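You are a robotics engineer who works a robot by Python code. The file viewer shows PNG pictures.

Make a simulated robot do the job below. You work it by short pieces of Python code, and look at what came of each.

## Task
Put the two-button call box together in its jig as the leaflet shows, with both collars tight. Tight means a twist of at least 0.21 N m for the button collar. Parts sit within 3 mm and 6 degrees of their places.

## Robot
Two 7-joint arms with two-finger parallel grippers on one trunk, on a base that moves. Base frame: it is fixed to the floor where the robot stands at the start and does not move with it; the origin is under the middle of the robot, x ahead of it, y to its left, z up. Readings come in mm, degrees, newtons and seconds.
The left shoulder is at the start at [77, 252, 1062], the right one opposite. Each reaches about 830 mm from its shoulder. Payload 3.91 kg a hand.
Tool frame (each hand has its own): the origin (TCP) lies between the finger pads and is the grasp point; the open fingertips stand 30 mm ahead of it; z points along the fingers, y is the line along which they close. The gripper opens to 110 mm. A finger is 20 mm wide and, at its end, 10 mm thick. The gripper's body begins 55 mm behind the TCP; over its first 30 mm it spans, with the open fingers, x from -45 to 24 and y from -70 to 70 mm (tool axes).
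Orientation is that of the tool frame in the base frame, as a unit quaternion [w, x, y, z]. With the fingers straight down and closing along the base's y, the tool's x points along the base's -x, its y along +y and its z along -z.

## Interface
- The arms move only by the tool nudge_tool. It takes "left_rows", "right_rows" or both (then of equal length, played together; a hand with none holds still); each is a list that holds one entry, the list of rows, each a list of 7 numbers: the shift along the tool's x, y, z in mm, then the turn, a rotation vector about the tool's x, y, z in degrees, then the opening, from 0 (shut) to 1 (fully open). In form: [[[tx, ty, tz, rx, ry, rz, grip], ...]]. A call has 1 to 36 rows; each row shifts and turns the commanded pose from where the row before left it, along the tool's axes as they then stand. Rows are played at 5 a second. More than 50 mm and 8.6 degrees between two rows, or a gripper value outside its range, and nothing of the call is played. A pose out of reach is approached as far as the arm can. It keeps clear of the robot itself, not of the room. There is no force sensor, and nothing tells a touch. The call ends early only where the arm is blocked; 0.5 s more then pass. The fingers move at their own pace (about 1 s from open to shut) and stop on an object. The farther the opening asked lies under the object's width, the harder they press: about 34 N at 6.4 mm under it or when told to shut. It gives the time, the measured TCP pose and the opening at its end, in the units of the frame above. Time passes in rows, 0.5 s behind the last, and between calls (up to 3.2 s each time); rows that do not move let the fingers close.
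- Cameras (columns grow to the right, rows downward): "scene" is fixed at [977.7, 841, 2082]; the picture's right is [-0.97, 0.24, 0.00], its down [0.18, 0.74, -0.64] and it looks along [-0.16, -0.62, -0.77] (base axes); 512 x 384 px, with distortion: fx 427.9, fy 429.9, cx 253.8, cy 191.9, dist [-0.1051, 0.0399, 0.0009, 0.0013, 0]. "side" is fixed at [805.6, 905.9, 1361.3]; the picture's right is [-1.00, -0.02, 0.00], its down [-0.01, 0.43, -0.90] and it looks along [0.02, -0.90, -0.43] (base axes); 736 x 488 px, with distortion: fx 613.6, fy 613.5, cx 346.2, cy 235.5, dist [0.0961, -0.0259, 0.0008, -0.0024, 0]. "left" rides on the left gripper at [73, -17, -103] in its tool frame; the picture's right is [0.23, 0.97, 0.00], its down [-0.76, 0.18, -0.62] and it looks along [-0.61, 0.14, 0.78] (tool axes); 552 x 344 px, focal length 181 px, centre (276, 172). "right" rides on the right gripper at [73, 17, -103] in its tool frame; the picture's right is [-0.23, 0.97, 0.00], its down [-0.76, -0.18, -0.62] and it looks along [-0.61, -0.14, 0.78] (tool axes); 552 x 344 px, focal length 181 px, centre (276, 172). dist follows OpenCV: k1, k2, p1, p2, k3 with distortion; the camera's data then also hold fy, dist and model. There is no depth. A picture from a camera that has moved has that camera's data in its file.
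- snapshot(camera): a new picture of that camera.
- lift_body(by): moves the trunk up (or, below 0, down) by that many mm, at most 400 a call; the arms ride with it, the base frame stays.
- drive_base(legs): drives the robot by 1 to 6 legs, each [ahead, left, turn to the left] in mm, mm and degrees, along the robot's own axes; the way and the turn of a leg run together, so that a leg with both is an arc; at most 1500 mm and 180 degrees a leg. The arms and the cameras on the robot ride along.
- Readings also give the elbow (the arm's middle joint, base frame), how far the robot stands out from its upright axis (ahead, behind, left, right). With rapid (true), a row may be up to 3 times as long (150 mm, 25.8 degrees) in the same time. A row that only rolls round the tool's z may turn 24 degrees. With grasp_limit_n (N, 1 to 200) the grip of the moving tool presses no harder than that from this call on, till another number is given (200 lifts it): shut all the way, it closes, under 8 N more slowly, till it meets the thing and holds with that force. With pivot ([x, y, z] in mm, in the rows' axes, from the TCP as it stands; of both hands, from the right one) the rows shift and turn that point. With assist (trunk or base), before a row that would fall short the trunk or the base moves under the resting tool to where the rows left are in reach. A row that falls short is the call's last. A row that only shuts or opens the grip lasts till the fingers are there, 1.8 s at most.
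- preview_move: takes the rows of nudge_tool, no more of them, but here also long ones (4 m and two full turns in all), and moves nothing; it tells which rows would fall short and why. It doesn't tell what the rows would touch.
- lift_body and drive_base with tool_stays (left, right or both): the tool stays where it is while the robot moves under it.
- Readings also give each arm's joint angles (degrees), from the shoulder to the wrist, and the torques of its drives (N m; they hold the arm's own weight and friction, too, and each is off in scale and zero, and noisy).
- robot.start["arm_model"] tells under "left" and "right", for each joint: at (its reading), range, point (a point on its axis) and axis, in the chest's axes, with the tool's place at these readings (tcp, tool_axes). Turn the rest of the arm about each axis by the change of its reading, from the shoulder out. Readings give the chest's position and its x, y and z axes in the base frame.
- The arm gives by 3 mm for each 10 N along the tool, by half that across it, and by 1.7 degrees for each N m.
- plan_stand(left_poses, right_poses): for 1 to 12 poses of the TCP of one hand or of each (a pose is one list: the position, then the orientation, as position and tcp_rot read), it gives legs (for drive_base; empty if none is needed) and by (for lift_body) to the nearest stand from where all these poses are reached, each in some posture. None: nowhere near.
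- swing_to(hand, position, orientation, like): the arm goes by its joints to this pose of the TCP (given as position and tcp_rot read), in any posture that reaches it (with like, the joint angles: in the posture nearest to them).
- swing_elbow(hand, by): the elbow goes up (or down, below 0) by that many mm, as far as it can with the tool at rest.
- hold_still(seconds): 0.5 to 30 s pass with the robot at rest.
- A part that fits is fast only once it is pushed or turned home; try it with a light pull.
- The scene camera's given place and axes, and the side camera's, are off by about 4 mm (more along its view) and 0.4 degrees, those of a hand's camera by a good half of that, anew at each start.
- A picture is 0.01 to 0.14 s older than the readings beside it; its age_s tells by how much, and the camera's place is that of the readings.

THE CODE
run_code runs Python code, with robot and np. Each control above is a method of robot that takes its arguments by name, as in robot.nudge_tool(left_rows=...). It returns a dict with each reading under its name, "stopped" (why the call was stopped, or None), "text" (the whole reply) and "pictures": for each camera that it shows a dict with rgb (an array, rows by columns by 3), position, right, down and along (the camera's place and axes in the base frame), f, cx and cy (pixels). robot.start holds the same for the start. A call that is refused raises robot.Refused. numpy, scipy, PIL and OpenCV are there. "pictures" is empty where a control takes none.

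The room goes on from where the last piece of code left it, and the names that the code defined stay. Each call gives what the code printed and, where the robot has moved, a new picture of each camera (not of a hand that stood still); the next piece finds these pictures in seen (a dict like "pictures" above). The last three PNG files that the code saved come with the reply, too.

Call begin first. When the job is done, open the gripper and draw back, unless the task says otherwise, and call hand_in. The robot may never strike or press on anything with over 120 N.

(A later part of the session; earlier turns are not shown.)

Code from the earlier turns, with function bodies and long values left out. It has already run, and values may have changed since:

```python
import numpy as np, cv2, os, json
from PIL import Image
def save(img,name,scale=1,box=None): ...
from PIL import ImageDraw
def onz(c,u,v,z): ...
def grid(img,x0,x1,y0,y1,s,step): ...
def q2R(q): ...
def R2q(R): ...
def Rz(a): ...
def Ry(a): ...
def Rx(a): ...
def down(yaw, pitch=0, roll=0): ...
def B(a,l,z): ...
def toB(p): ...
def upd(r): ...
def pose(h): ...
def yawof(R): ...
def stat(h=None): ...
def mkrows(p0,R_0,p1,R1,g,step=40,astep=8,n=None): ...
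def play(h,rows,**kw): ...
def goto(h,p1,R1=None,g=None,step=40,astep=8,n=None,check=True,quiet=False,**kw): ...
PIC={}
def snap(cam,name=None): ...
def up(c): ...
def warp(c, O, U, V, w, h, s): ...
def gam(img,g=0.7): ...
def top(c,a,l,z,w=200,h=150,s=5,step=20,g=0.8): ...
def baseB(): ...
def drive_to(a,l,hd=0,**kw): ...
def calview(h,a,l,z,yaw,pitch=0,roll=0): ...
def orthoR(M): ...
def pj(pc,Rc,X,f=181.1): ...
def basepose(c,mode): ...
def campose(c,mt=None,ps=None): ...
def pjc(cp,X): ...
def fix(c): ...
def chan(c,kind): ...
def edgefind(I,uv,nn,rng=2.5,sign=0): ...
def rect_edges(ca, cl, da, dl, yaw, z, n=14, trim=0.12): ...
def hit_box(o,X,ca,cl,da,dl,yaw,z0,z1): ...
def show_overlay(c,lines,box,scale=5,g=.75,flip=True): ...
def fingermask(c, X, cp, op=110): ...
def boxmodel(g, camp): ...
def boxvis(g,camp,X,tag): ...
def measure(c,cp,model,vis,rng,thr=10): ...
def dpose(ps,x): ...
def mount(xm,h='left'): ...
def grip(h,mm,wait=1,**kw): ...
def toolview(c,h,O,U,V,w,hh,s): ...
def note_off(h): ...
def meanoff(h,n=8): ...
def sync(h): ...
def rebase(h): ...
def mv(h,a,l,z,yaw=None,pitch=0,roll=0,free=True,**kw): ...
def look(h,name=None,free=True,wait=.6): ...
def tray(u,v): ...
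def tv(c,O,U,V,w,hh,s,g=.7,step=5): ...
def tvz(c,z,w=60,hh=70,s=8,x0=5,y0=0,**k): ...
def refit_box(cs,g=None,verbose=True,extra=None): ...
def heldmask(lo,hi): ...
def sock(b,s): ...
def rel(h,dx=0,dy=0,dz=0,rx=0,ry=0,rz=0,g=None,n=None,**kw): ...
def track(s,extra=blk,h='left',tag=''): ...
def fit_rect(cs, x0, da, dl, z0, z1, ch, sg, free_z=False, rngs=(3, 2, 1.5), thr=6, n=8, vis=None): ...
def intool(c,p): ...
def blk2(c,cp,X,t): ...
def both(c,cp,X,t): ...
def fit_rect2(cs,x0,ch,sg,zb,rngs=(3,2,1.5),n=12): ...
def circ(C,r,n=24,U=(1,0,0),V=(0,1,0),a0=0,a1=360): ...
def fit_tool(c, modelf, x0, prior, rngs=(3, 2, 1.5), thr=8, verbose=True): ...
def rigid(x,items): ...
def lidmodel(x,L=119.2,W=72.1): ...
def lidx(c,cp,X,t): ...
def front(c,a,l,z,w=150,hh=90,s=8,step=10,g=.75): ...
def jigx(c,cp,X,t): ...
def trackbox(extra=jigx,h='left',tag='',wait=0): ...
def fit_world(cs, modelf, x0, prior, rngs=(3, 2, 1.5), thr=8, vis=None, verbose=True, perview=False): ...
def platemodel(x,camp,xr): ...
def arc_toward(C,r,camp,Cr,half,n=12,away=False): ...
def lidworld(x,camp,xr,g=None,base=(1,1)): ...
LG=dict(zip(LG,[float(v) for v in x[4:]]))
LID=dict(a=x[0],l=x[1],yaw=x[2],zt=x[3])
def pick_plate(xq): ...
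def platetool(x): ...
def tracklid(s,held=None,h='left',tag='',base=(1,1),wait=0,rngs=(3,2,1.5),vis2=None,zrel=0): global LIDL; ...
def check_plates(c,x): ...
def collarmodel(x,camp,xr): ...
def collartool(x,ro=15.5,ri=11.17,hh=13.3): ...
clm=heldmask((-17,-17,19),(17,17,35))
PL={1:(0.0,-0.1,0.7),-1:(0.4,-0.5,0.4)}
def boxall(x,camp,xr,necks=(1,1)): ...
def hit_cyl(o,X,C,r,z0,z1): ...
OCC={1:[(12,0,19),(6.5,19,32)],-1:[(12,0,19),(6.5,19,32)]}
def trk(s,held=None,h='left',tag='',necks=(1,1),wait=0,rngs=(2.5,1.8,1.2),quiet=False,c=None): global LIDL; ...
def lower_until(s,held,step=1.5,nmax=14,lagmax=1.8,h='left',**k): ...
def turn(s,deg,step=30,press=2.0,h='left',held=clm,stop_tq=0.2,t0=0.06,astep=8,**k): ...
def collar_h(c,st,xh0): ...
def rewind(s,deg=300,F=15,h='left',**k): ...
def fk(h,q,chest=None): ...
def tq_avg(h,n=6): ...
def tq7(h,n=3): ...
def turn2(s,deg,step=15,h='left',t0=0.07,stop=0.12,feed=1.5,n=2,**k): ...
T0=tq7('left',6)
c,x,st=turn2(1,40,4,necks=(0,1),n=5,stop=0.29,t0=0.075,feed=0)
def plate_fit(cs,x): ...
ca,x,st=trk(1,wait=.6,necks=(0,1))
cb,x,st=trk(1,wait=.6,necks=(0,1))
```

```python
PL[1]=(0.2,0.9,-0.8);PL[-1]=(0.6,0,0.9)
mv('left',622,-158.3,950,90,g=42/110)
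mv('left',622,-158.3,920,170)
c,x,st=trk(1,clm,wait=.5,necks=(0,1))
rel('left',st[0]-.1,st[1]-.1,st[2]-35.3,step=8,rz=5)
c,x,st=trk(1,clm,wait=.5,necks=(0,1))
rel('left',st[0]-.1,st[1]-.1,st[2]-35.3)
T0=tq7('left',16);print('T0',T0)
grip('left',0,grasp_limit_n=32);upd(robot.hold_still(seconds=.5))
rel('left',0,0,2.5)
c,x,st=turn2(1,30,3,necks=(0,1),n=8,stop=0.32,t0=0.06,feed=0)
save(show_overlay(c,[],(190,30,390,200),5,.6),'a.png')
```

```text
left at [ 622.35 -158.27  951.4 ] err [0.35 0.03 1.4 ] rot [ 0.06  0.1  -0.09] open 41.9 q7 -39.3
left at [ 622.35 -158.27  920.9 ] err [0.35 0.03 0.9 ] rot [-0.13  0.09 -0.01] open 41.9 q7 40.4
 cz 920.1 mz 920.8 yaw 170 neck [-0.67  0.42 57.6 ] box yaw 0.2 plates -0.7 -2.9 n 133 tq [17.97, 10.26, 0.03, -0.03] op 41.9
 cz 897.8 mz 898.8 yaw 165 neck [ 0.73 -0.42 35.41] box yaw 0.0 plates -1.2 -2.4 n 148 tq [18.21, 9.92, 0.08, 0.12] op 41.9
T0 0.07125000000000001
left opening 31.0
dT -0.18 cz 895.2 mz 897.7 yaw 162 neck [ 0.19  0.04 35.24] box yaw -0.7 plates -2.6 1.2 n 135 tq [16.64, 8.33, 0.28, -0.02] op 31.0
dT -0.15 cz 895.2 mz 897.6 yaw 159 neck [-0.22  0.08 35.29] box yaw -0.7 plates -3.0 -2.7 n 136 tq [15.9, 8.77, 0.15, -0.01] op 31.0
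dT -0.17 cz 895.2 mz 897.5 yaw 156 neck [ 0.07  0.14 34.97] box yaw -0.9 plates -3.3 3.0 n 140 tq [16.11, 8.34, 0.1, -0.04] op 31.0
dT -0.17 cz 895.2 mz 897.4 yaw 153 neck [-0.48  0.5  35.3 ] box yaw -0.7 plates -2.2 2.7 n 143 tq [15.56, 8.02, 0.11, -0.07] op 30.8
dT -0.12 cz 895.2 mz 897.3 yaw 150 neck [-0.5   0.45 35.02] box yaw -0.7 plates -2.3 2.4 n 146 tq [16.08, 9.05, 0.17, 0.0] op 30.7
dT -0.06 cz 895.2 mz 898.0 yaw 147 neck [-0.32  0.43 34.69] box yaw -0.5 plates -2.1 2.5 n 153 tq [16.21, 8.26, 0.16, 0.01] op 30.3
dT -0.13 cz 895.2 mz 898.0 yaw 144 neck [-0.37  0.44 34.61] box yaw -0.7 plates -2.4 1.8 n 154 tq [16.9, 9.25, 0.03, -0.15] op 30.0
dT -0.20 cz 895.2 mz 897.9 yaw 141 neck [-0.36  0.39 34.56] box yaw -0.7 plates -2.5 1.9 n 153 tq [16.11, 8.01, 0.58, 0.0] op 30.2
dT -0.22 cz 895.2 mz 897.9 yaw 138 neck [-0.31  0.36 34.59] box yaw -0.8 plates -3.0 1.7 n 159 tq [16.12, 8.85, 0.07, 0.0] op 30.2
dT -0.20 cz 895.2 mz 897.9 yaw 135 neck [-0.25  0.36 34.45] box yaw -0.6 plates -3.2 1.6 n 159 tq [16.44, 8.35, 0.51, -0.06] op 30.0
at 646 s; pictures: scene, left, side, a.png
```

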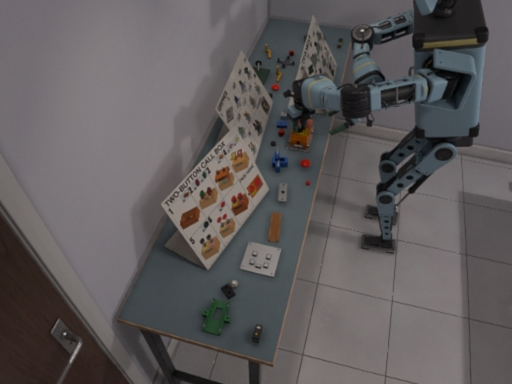

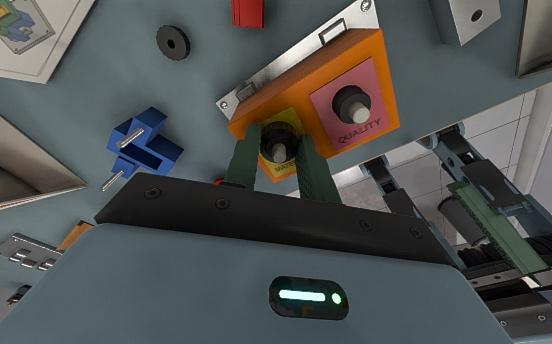

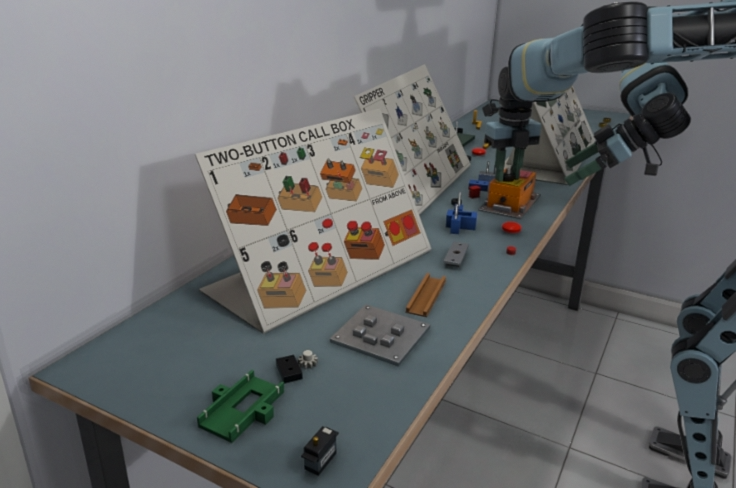

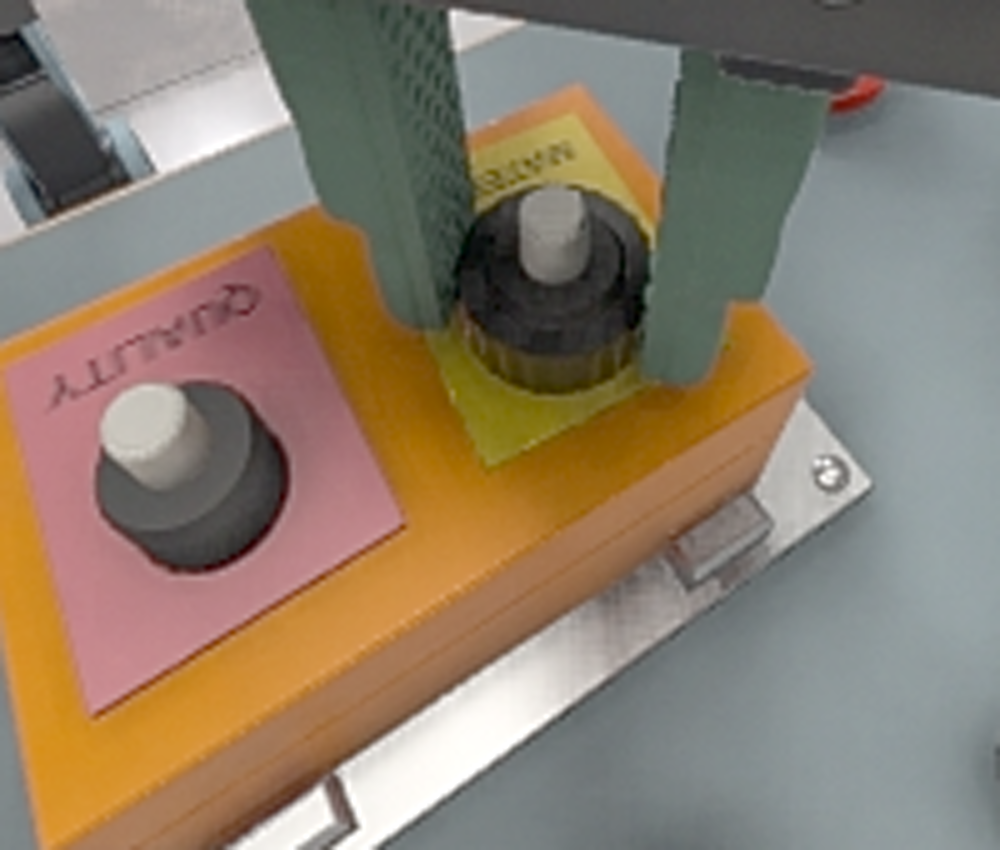

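```python
def decay(h,deg,n=6):
    r=rel(h,0,0,0,rz=deg);t0=r['time_s'];T=[r[h+'_joint torques'][6]];ts=[0];q=[r[h+'_joint angles'][6]]
    for i in range(n-1):
        r=upd(robot.hold_still(seconds=.5));T.append(r[h+'_joint torques'][6]);ts.append(round(r['time_s']-t0,1));q.append(r[h+'_joint angles'][6])
    print(ts,np.round(np.array(T)-0.06,2),q,r[h+'_opening']);return np.array(T)-0.06
D=[decay('left',1.5,7) for i in range(3)];print(np.mean(D,0))
c,x,st=trk(1,clm,necks=(0,1))
```

```text
[0, 0.5, 1.0, 1.5, 2.0, 2.5, 3.0] [-0.46 -0.4  -0.18 -0.17 -0.15 -0.1  -0.12] [5.0, 4.8, 4.6, 4.5, 4.4, 4.4, 4.4] 30.0
[0, 0.5, 1.0, 1.5, 2.0, 2.6, 3.1] [-0.45 -0.4  -0.26 -0.17 -0.25 -0.13 -0.13] [3.4, 3.1, 2.9, 2.8, 2.7, 2.7, 2.6] 30.0
[0, 0.5, 1.0, 1.5, 2.0, 2.5, 3.0] [-0.51 -0.3  -0.31 -0.2  -0.18 -0.16 -0.11] [2.0, 1.7, 1.6, 1.4, 1.4, 1.3, 1.3] 30.0
[-0.47 -0.37 -0.25 -0.18 -0.19 -0.13 -0.12]
 cz 895.2 mz 897.8 yaw 130 neck [-0.2   0.43 34.56] box yaw -0.7 plates -4.4 1.3 n 161 tq [16.36, 7.9, 0.58, -0.05] op 30.0
at 657 s; pictures: scene, left, side
```

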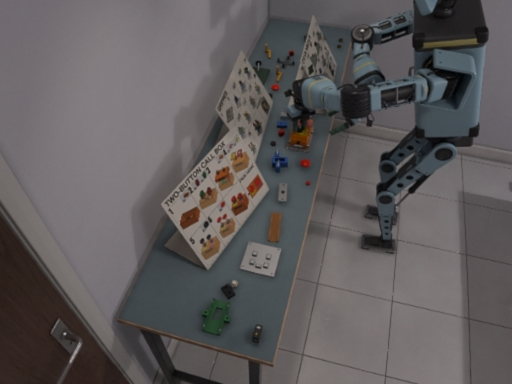

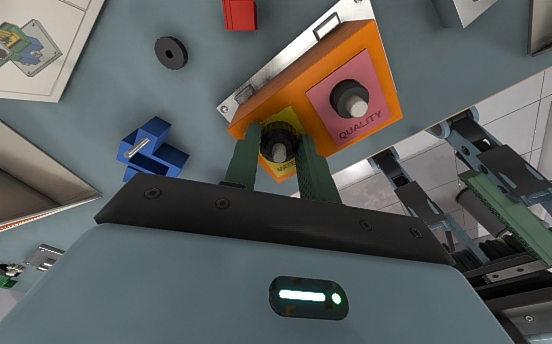

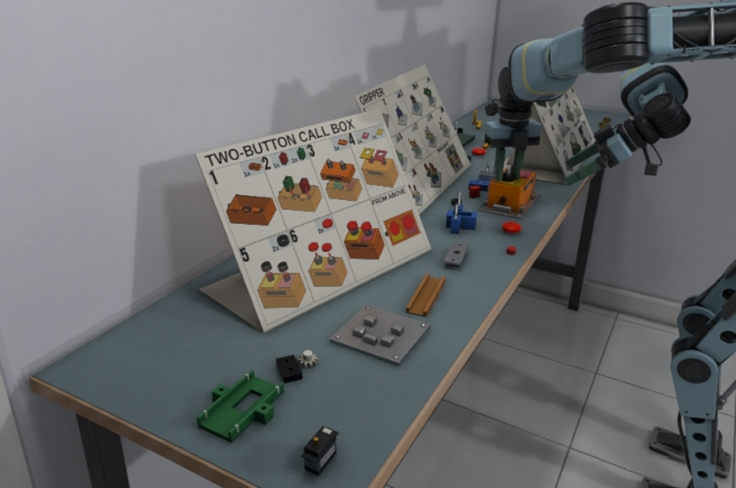

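```python
rel('left',0,0,-1.5)
grip('left',42)
rel('left',0,0,-45,step=15)
mv('left',622,-185,950,90,g=1);ca,x,st=trk(1,wait=.6,necks=(0,1))
mv('left',640,-185,950,0);cb,x,st=trk(1,wait=.6,necks=(0,1))
plate_fit([ca,cb],x)
save(top(fix(cb),616,-187,865,140,100,9,10),'a.png')
cr=look('right');save(front(cr,622,-185,870,w=140,s=10,hh=70,g=.6),'b.png')
```

```text
left opening 41.8
left at [ 621.31 -186.17  952.  ] err [-0.69 -1.17  2.  ] rot [ 0.35 -0.07 -0.34] open 110.1 q7 -36.2
 cz 950.4 mz 952.0 yaw 90 neck [-27.1   -0.23  88.62] box yaw -0.5 plates -4.8 0.6 n 216 tq [18.26, 10.78, 0.07, 0.15] op 110.1
left at [ 640.03 -184.35  952.2 ] err [0.03 0.65 2.2 ] rot [ 0.25 -0.05 -0.51] open 110.1 q7 -129.5
 cz 950.4 mz 952.5 yaw 360 neck [17.94 26.26 88.03] box yaw -0.5 plates -4.3 1.3 n 223 tq [19.14, 10.39, 0.06, 0.16] op 110.1
plate 1 centre offset [0.31 1.53] yaw to lid -4.60 lid [ 615.9  -187.23   -0.49]
plate -1 centre offset [ 0.56 -0.13] yaw to lid 0.99 lid [ 615.84 -186.97   -0.52]
at 665 s; pictures: scene, left, side, a.png, b.png
```

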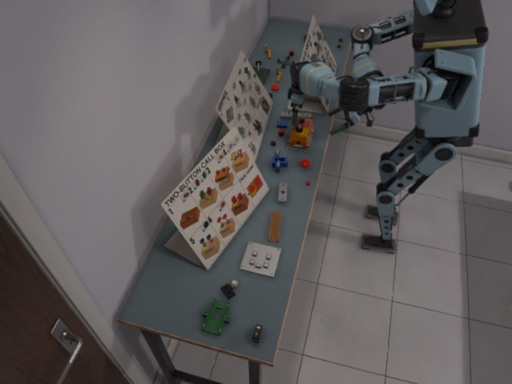

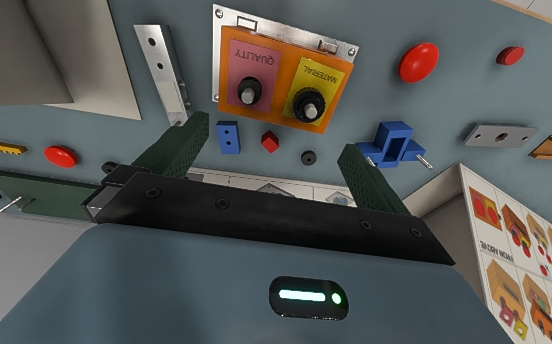

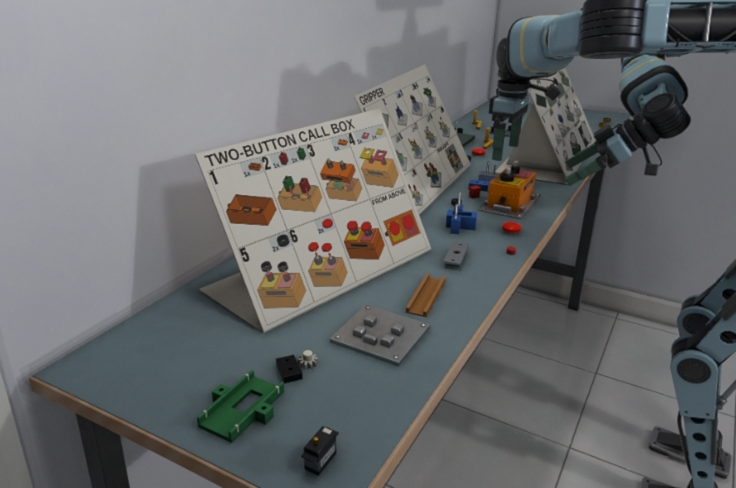

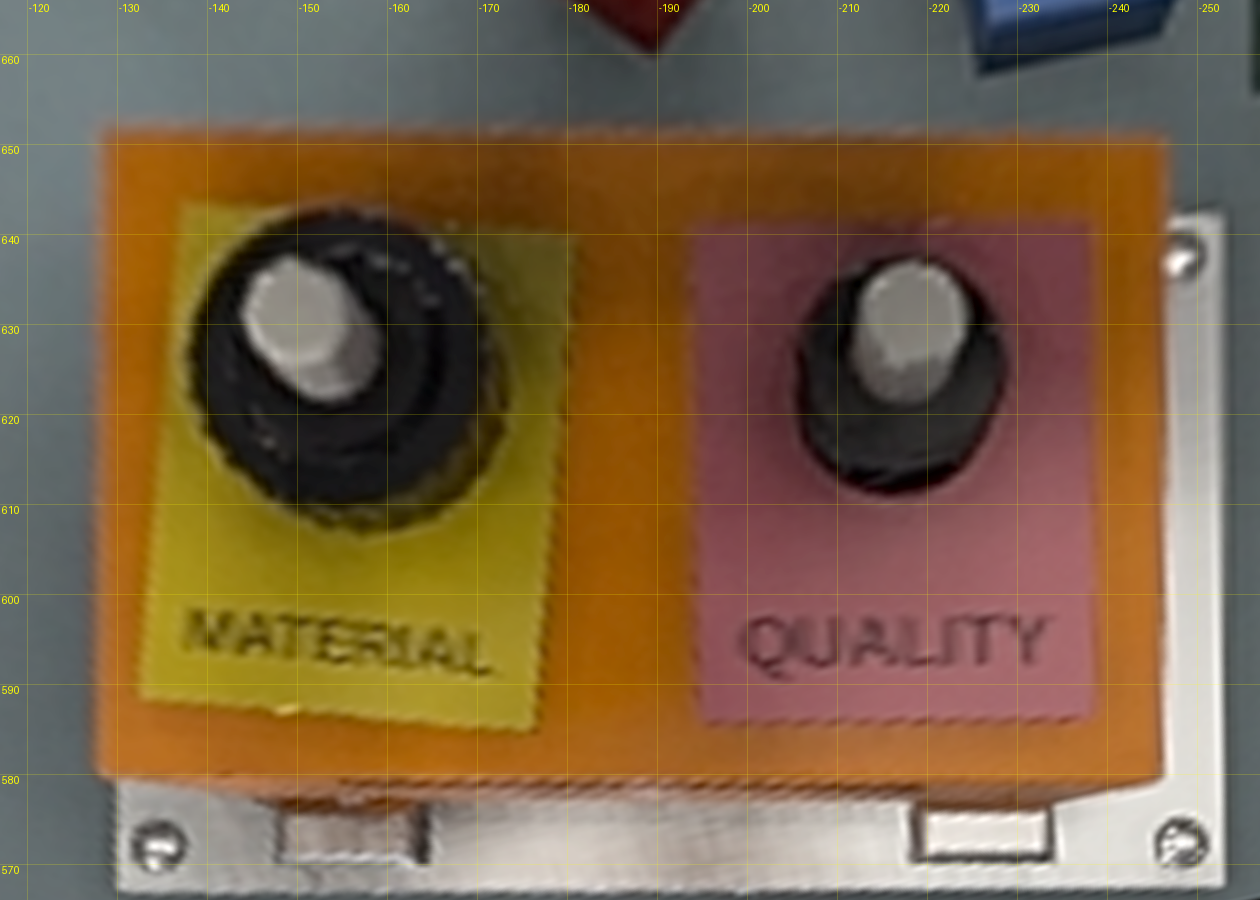

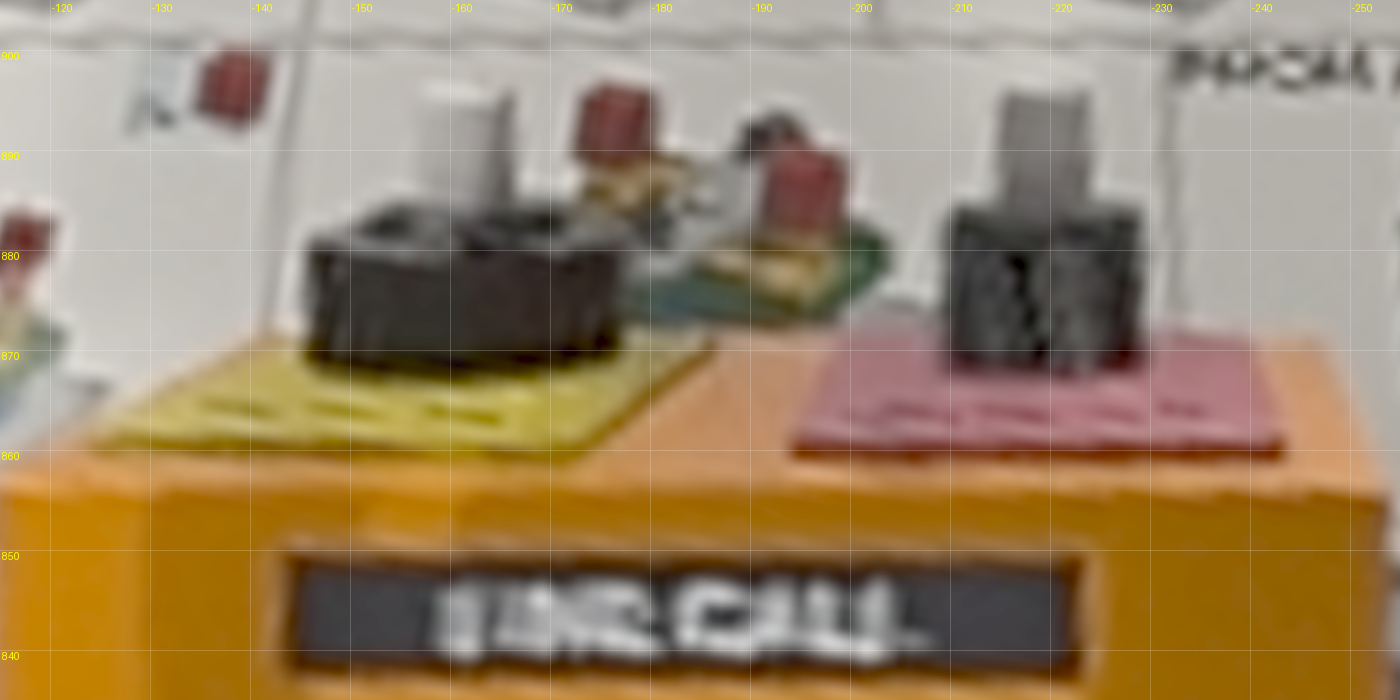

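```python
PL[1]=(0.3,0.85,-4.6);PL[-1]=(0.6,0,1.0)
mv('left',614,-157.2,950,135,g=68/110)
mv('left',614,-157.2,915,269)
c,x,st=trk(1,wait=.5,necks=(0,1))
# plate centre should sit at tool (0.2,0.2): neck at y=+8.4 less the plate's offset
rel('left',st[0]+0.9,st[1]-8.1,st[2]-33,step=6)
c,x,st,lag=lower_until(1,None,step=1.0,nmax=6,lagmax=1.0,necks=(0,1))
cr=look('right');save(front(cr,585,-165,870,w=100,s=12,hh=50,g=.7),'b.png')
save(tvz(c,st[2]-1.5,w=110,hh=80,s=9,x0=5),'a.png')
```

```text
left at [ 613.56 -157.14  952.1 ] err [-0.44  0.06  2.1 ] rot [-0.1   0.13 -0.16] open 68.4 q7 6.6
left at [ 614.09 -157.07  915.6 ] err [0.09 0.13 0.6 ] rot [0.06 0.1  0.24] open 68.4 q7 140.9
 cz 915.3 mz 915.6 yaw 269 neck [-0.49  7.79 51.87] box yaw -0.5 plates -4.9 3.5 n 117 tq [17.34, 10.0, 0.12, 0.04] op 68.4
 cz 895.4 mz 896.3 yaw 269 neck [-0.18  8.69 30.74] box yaw -0.4 plates -4.5 3.0 n 99 tq [17.35, 10.11, -0.01, 0.03] op 68.4
 cz 894.4 mz 896.0 yaw 269 neck [-1.91  8.6  30.81] box yaw -0.6 plates -4.4 1.0 n 86 tq [17.96, 9.86, -0.06, 0.18] op 68.4
contact, lag 1.5
at 676 s; pictures: scene, left, side, b.png, a.png
```

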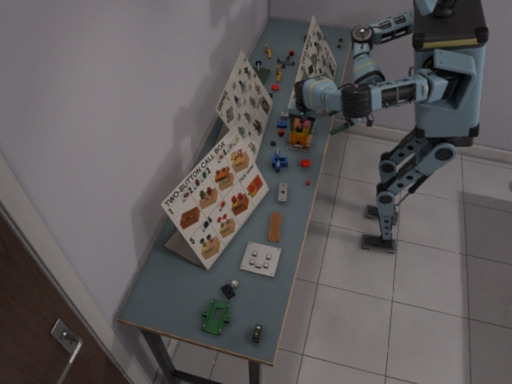

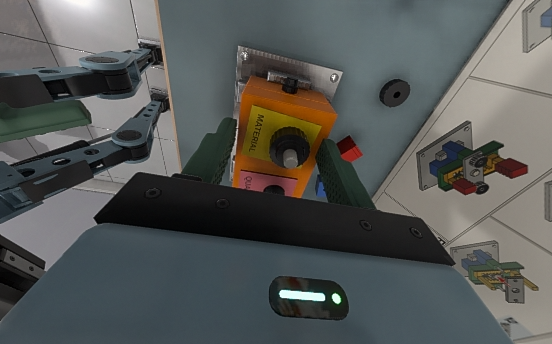

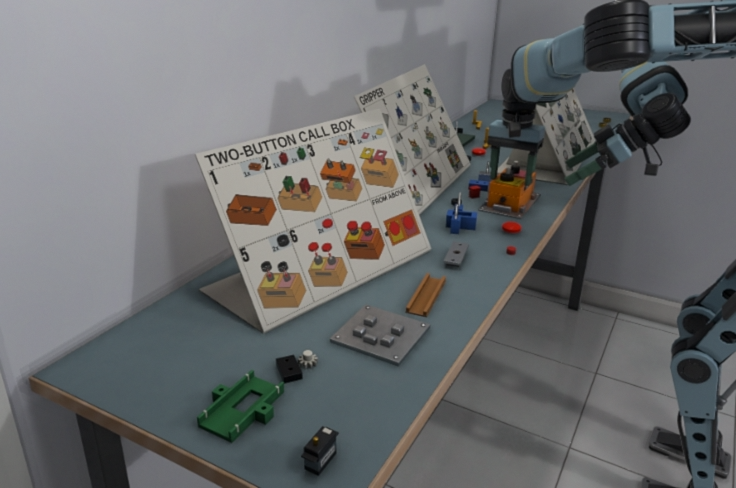

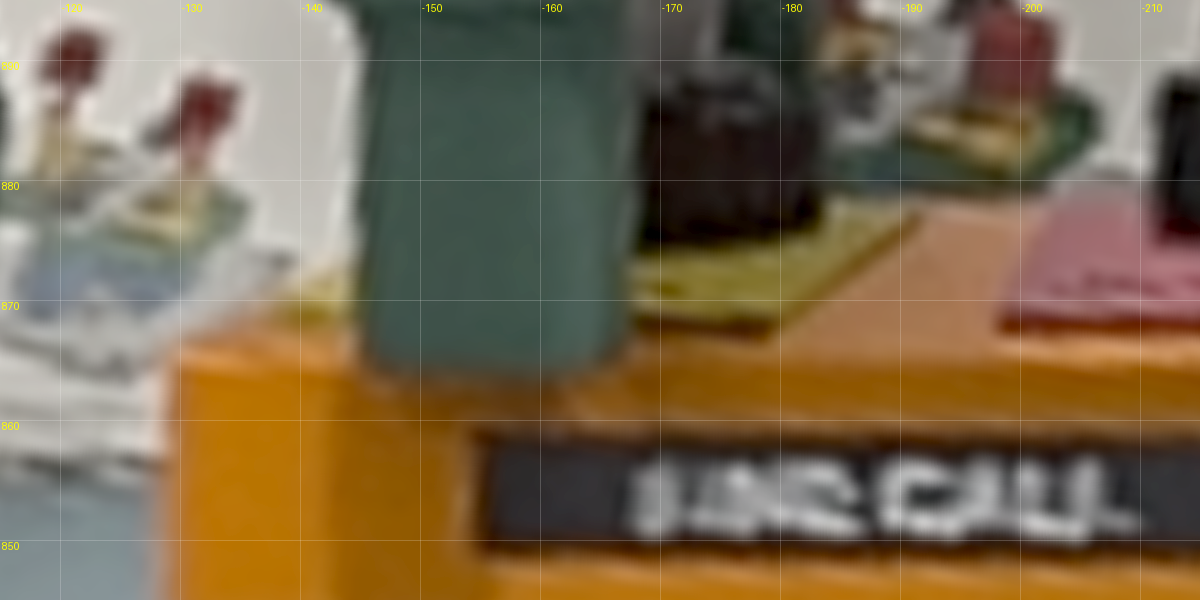

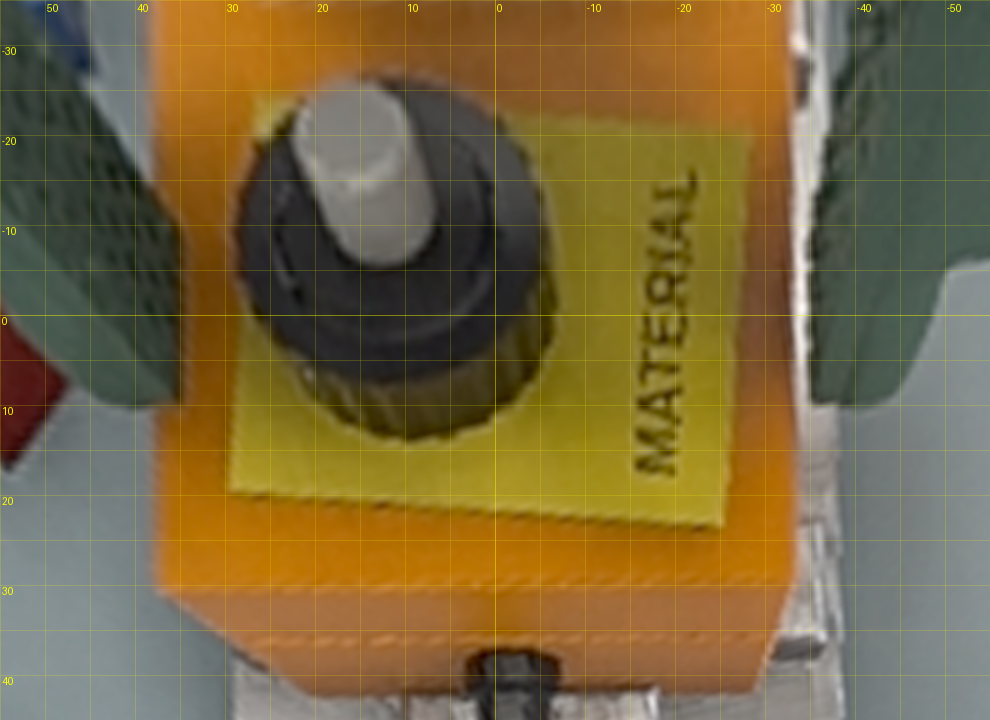

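```python
rel('left',0,0,-2)
grip('left',60)
rel('left',0,0.3,2.6)
print(tq_avg('left',3)[0])
c,x,st=trk(1,necks=(0,1))
grip('left',0,grasp_limit_n=20);upd(robot.hold_still(seconds=1.5))
c,x,st=trk(1,necks=(0,1))
save(tvz(c,st[2]-1.5,w=110,hh=80,s=9,x0=5),'a.png')
```

```text
left opening 60.6
[16.82 -0.98  9.21 -0.5  -0.01 -0.03  0.12]
 cz 893.8 mz 894.9 yaw 269 neck [-1.92  8.77 30.42] box yaw -1.1 plates -4.0 1.3 n 73 tq [17.13, 9.27, -0.04, 0.12] op 60.4
left opening 55.1
 cz 893.8 mz 894.9 yaw 269 neck [-1.43  8.06 30.41] box yaw 0.3 plates -4.1 1.2 n 65 tq [16.42, 9.57, -0.02, 0.18] op 54.9
at 681 s; pictures: scene, left, side, a.png
```

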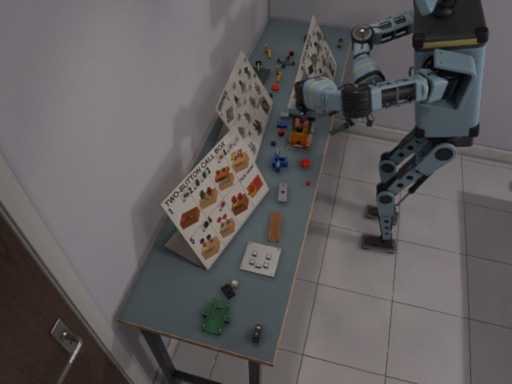

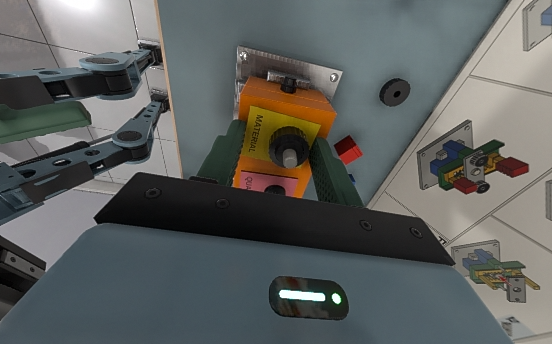

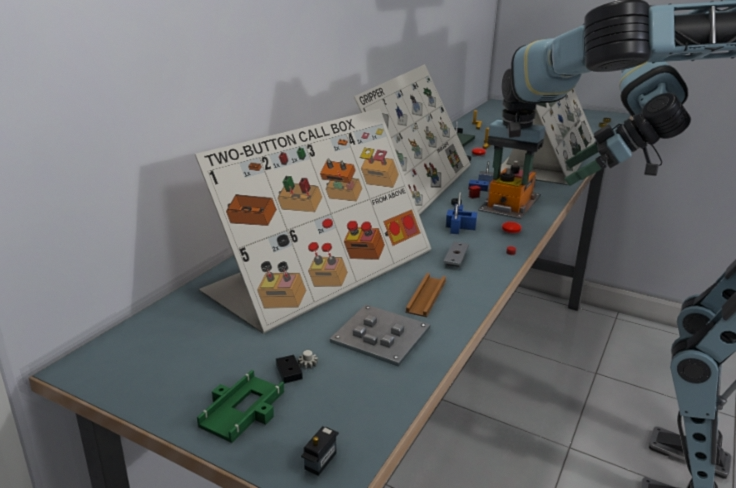

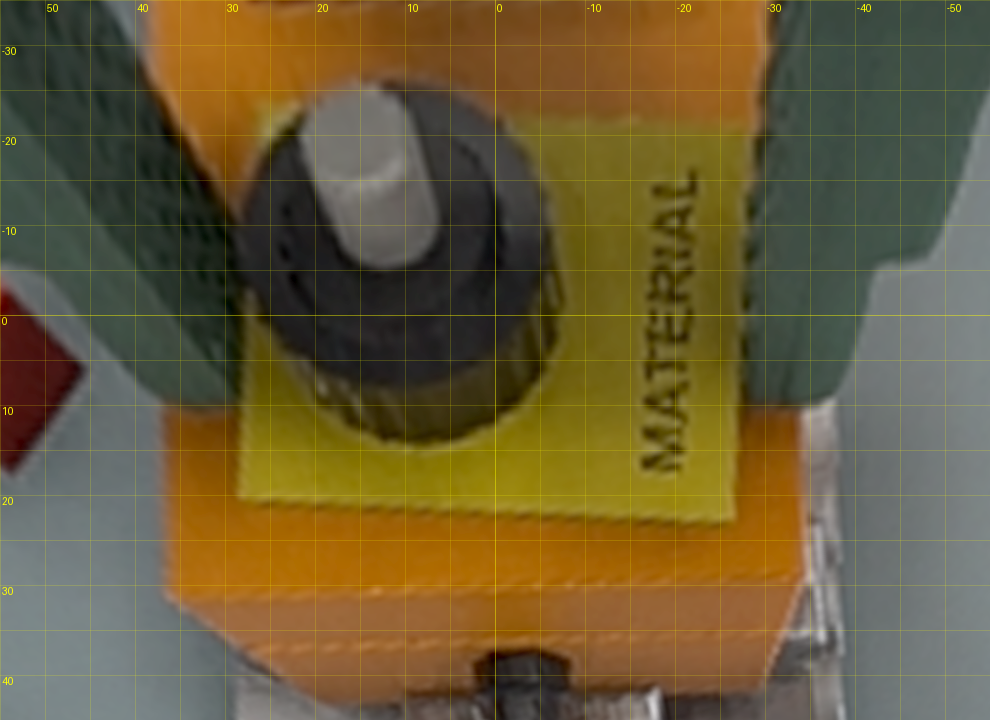

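```python
grip('left',0,grasp_limit_n=30)
for i in range(4):
    decay('left',-1.0,5);c,x,st=trk(1,necks=(0,1))
save(tvz(c,st[2]-1.5,w=110,hh=80,s=9,x0=5),'a.png')
```

```text
left opening 54.8
[0, 0.5, 1.0, 1.5, 2.0] [0.38 0.49 0.41 0.42 0.33] [140.8, 141.0, 141.1, 141.2, 141.3] 54.8
 cz 893.8 mz 894.9 yaw 270 neck [ 0.33  8.21 28.62] box yaw 0.5 plates -1.4 1.8 n 74 tq [16.69, 9.61, -0.01, 0.39] op 54.8
[0, 0.5, 1.0, 1.5, 2.0] [0.59 0.57 0.56 0.46 0.4 ] [141.5, 141.7, 141.9, 142.0, 142.2] 54.8
 cz 893.8 mz 894.9 yaw 271 neck [ 0.43  8.31 28.54] box yaw 1.1 plates -1.0 1.5 n 72 tq [16.59, 9.4, -0.08, 0.46] op 54.8
[0, 0.5, 1.0, 1.5, 2.0] [0.72 0.71 0.61 0.48 0.48] [142.3, 142.4, 142.6, 142.8, 142.9] 54.8
 cz 893.8 mz 894.9 yaw 272 neck [ 0.46  8.19 28.58] box yaw 0.9 plates 0.2 1.8 n 73 tq [17.08, 8.03, 0.44, 0.54] op 54.8
[0, 0.5, 1.0, 1.5, 2.0] [0.85 0.72 0.71 0.63 0.51] [143.3, 143.6, 143.8, 144.0, 144.1] 54.8
 cz 893.8 mz 894.9 yaw 273 neck [ 0.45  8.18 28.39] box yaw 0.7 plates 1.4 1.6 n 71 tq [16.63, 8.3, 0.35, 0.57] op 54.8
at 692 s; pictures: scene, left, side, a.png
```

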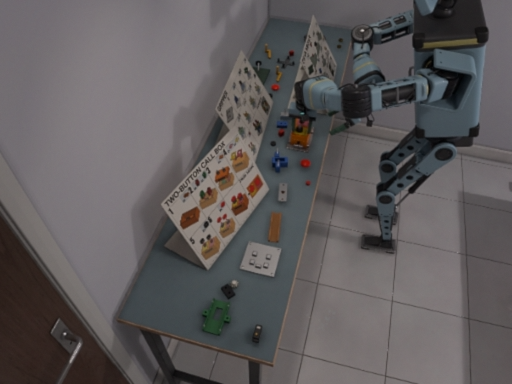

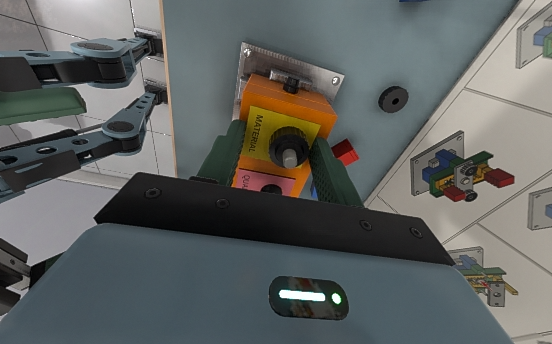

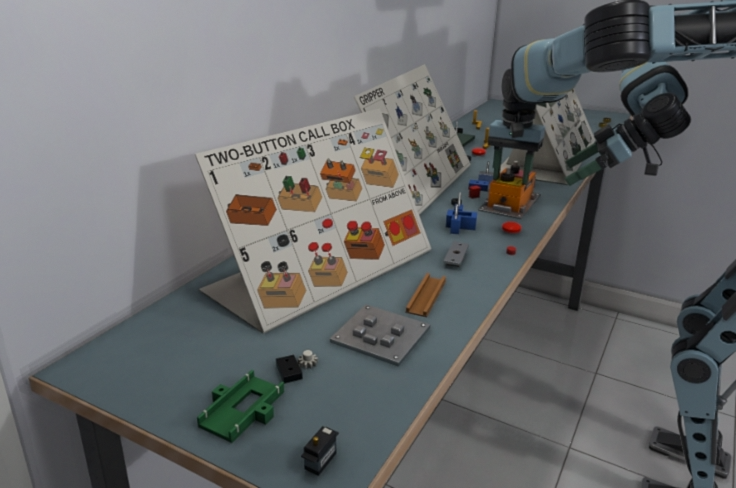

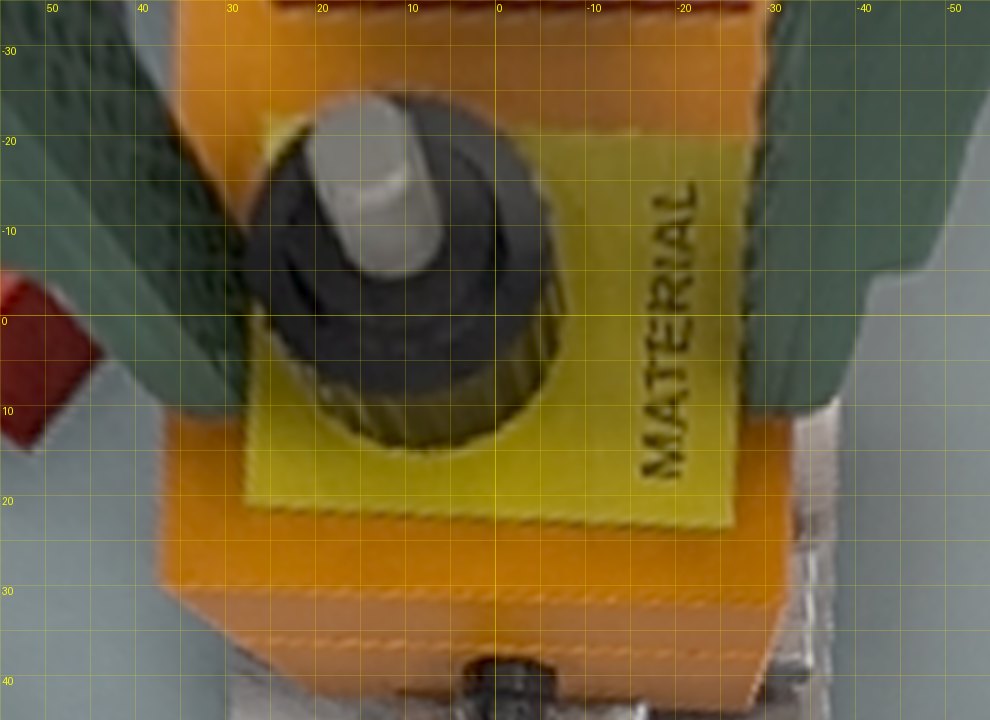

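```python
grip('left',62)
rel('left',0,0,-50,step=15)
PL[1]=(0.3,0.5,-1)
mv('left',622,-185,950,180,g=1)
mv('left',622,-185,950,90);ca,x,st=trk(1,wait=.6,necks=(0,1))
mv('left',640,-185,950,0);cb,x,st=trk(1,wait=.6,necks=(0,1))
plate_fit([ca,cb],x)
save(top(fix(cb),616,-187,865,140,100,9,10),'a.png')
cr=look('right');save(front(cr,622,-185,850,w=170,s=8,hh=110,g=.6),'b.png')
```

```text
left opening 61.7
left at [ 623.33 -184.46  951.1 ] err [1.33 0.54 1.1 ] rot [ 0.25 -0.05 -0.26] open 110.0 q7 53.6
left at [ 622.51 -184.23  950.  ] err [0.51 0.77 0.  ] rot [ 0.04 -0.16 -0.09] open 110.0 q7 -36.1
 cz 950.1 mz 950.4 yaw 90 neck [-27.1    1.15  86.72] box yaw 0.4 plates -1.6 0.4 n 222 tq [18.21, 10.79, 0.01, 0.08] op 110.0
left at [ 639.86 -184.67  950.1 ] err [-0.14  0.33  0.1 ] rot [-0.03  0.11  0.22] open 110.0 q7 -129.2
 cz 950.1 mz 950.0 yaw 0 neck [18.57 27.08 86.05] box yaw 0.5 plates -1.3 1.0 n 219 tq [18.92, 10.38, 0.05, 0.11] op 110.0
plate 1 centre offset [0.25 1.03] yaw to lid -0.90 lid [ 615.6  -186.81    0.29]
plate -1 centre offset [ 0.95 -0.13] yaw to lid 0.84 lid [ 615.46 -186.57    0.26]
at 704 s; pictures: scene, left, side, a.png, b.png
```

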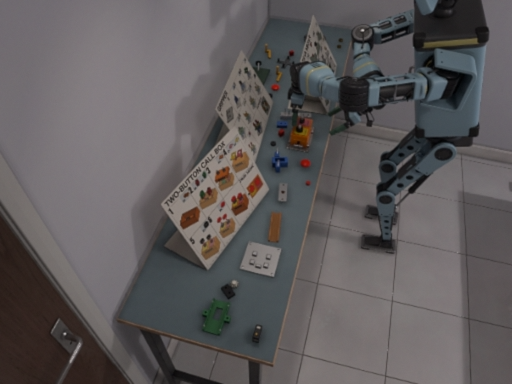

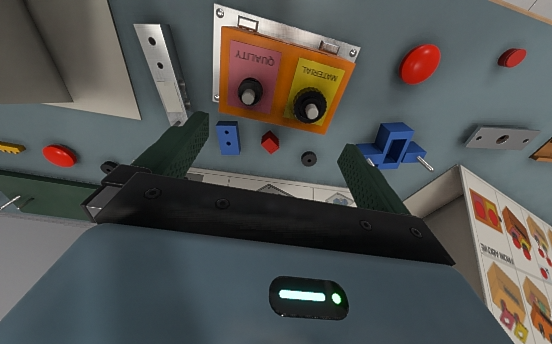

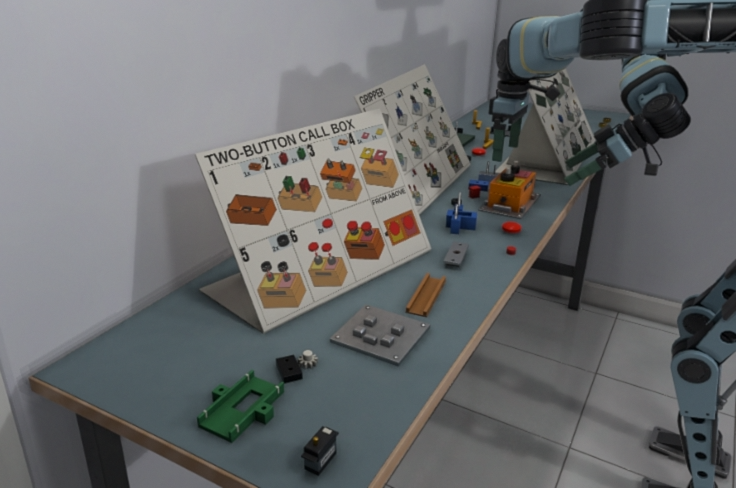

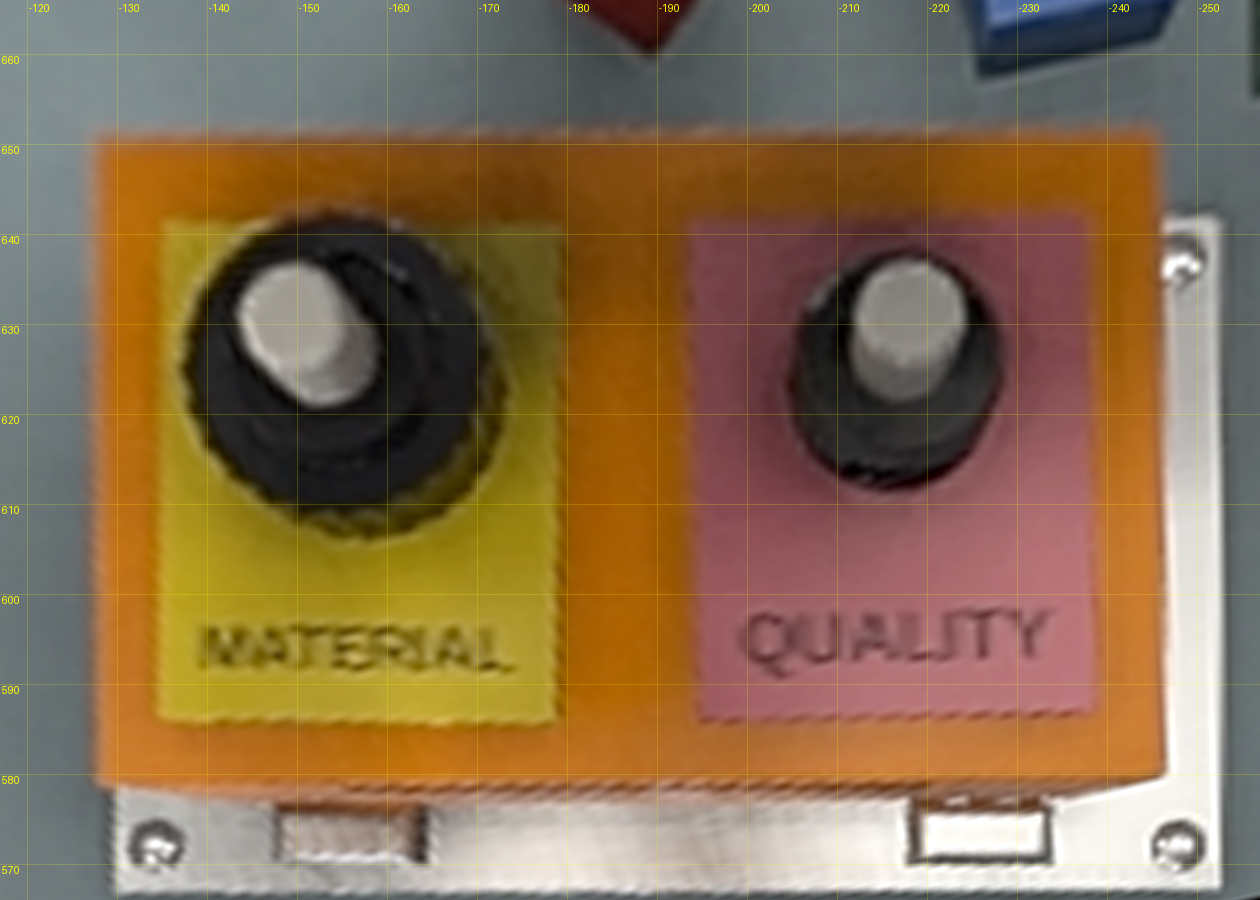

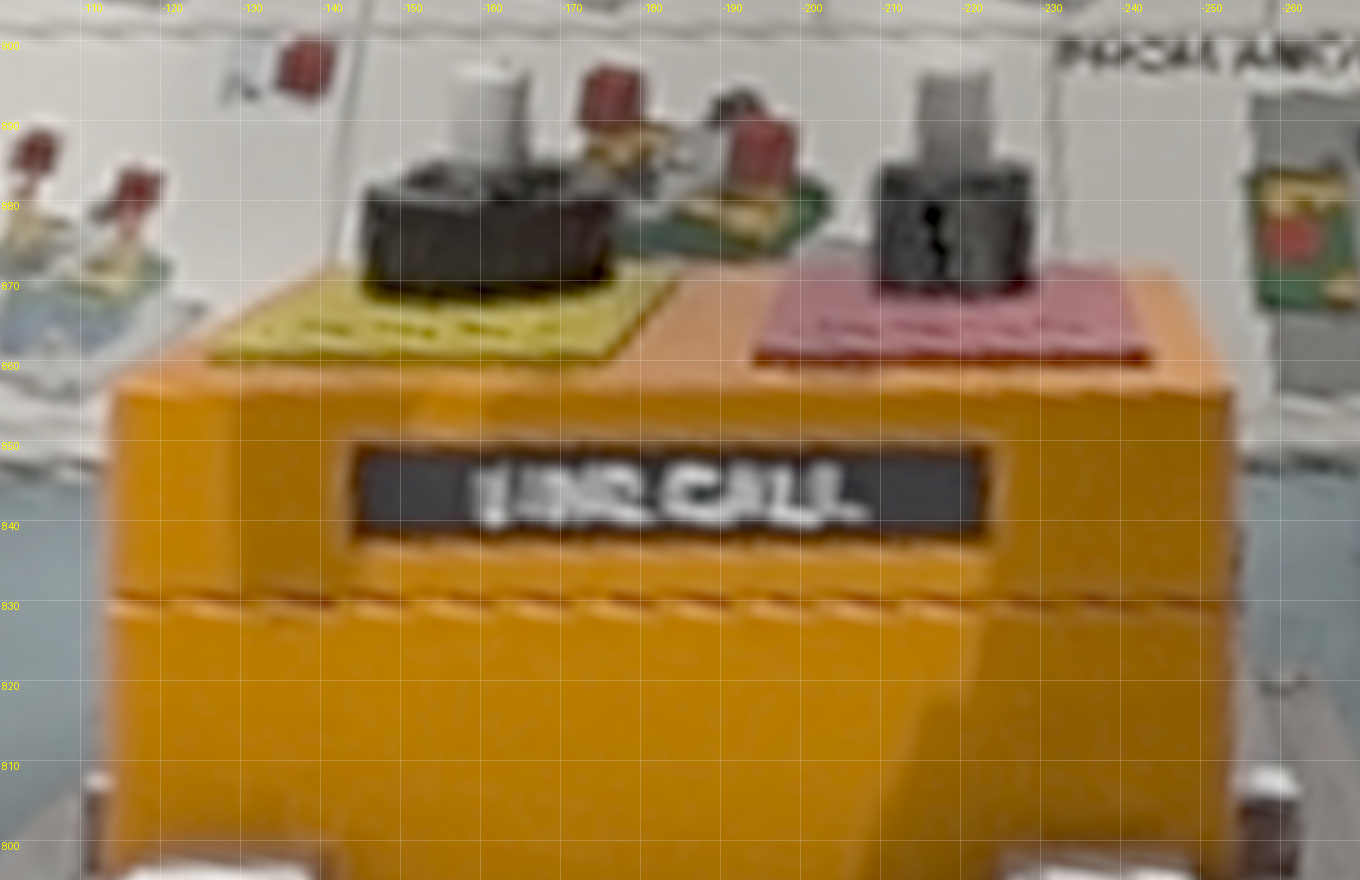

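```python
PL[1]=(0.3,0.9,-0.9);PL[-1]=(0.9,0,0.85)
c=PIC['s1']
def f3(u,v): return (551.5-u/3,343.5-v/3)
for n,p,z in[('c3 top right',(1351,770),1067),('c3 top at edge',(622,1030),1067),('bench back',(900,607),800),('bench back2',(640,663),800),('corner',(1268,532),800),('c2 top right',(436,536),1064),('c2 bottom right',(564,920),802),('c2 foot',(579,697),801)]:
    print(n,toB(onz(c,*f3(*p),z)))
c=PIC['box0']
for n,p,z in[('c3 bottom left',(1255,744),802),('c3 foot back',(1098,540),801),('c3 back leg foot',(1168,470),802)]: print(n,toB(onz(c,*f3(*p),z)))
mv('left',540,-130,1080,0)
mv('right',470,-330,990,15,35)
mv('right',470,-440,1130,0,10)
fing=[]
for mm in(110,40):
    grip('right',mm);fing.append(look('right'))
def fingerviews(c,h):
    im=Image.fromarray(gam(toolview(c,h,[10,0,10],[0,-1,0],[0,0,1],150,60,6),.6));d=ImageDraw.Draw(im,'RGBA')
    for y in(c['op']/2,-c['op']/2,c['op']/2+10,-c['op']/2-10): d.line([((75-y)*6,0),((75-y)*6,360)],fill=(255,255,0,140))
    for z in(0,30): d.line([(0,(z+20)*6),(900,(z+20)*6)],fill=(255,255,0,140))
    return np.array(im)
def padview(c,h,sg):
    im=Image.fromarray(gam(toolview(c,h,[0,sg*c['op']/2,10],[1,0,0],[0,0,1],50,60,9),.5));d=ImageDraw.Draw(im,'RGBA')
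    for x in(10,-10,0): d.line([((25+x)*9,0),((25+x)*9,540)],fill=(255,255,0,140))
    for z in(0,30): d.line([(0,(z+20)*9),(900,(z+20)*9)],fill=(255,255,0,140))
    return np.array(im)
save(np.vstack([fingerviews(c,'right') for c in fing]+[np.hstack([padview(fing[0],'right',-1),padview(fing[0],'right',1)])]),'a.png')
```

```text
c3 top right [ 691.96 -790.98 1067.  ]
c3 top at edge [ 682.31 -519.69 1067.  ]
bench back [1007.19 -732.33  800.  ]
bench back2 [1007.76 -447.66  800.  ]
corner [  999.97 -1206.81   800.  ]
c2 top right [ 938.32 -396.54 1064.  ]
c2 bottom right [ 793.86 -397.54  802.  ]
c2 foot [ 982.45 -389.16  801.  ]
c3 bottom left [ 525.63 -384.5   802.  ]
c3 foot back [ 664.94 -374.77  801.  ]
c3 back leg foot [ 711.12 -460.35  802.  ]
left at [ 538.79 -130.17 1081.2 ] err [-1.21 -0.17  1.2 ] rot [-0.08 -0.14  0.22] open 110.0 q7 -122.9
right at [ 468.73 -330.34  989.2 ] err [-1.27 -0.34 -0.8 ] rot [ 0.3  -0.2   0.02] open 109.8 q7 -77.1
right at [ 469.49 -440.68 1129.2 ] err [-0.51 -0.68 -0.8 ] rot [-0.08  0.37 -0.02] open 109.8 q7 -81.1
right opening 109.8
right opening 40.0
at 711 s; pictures: scene, right, left, side, a.png
```

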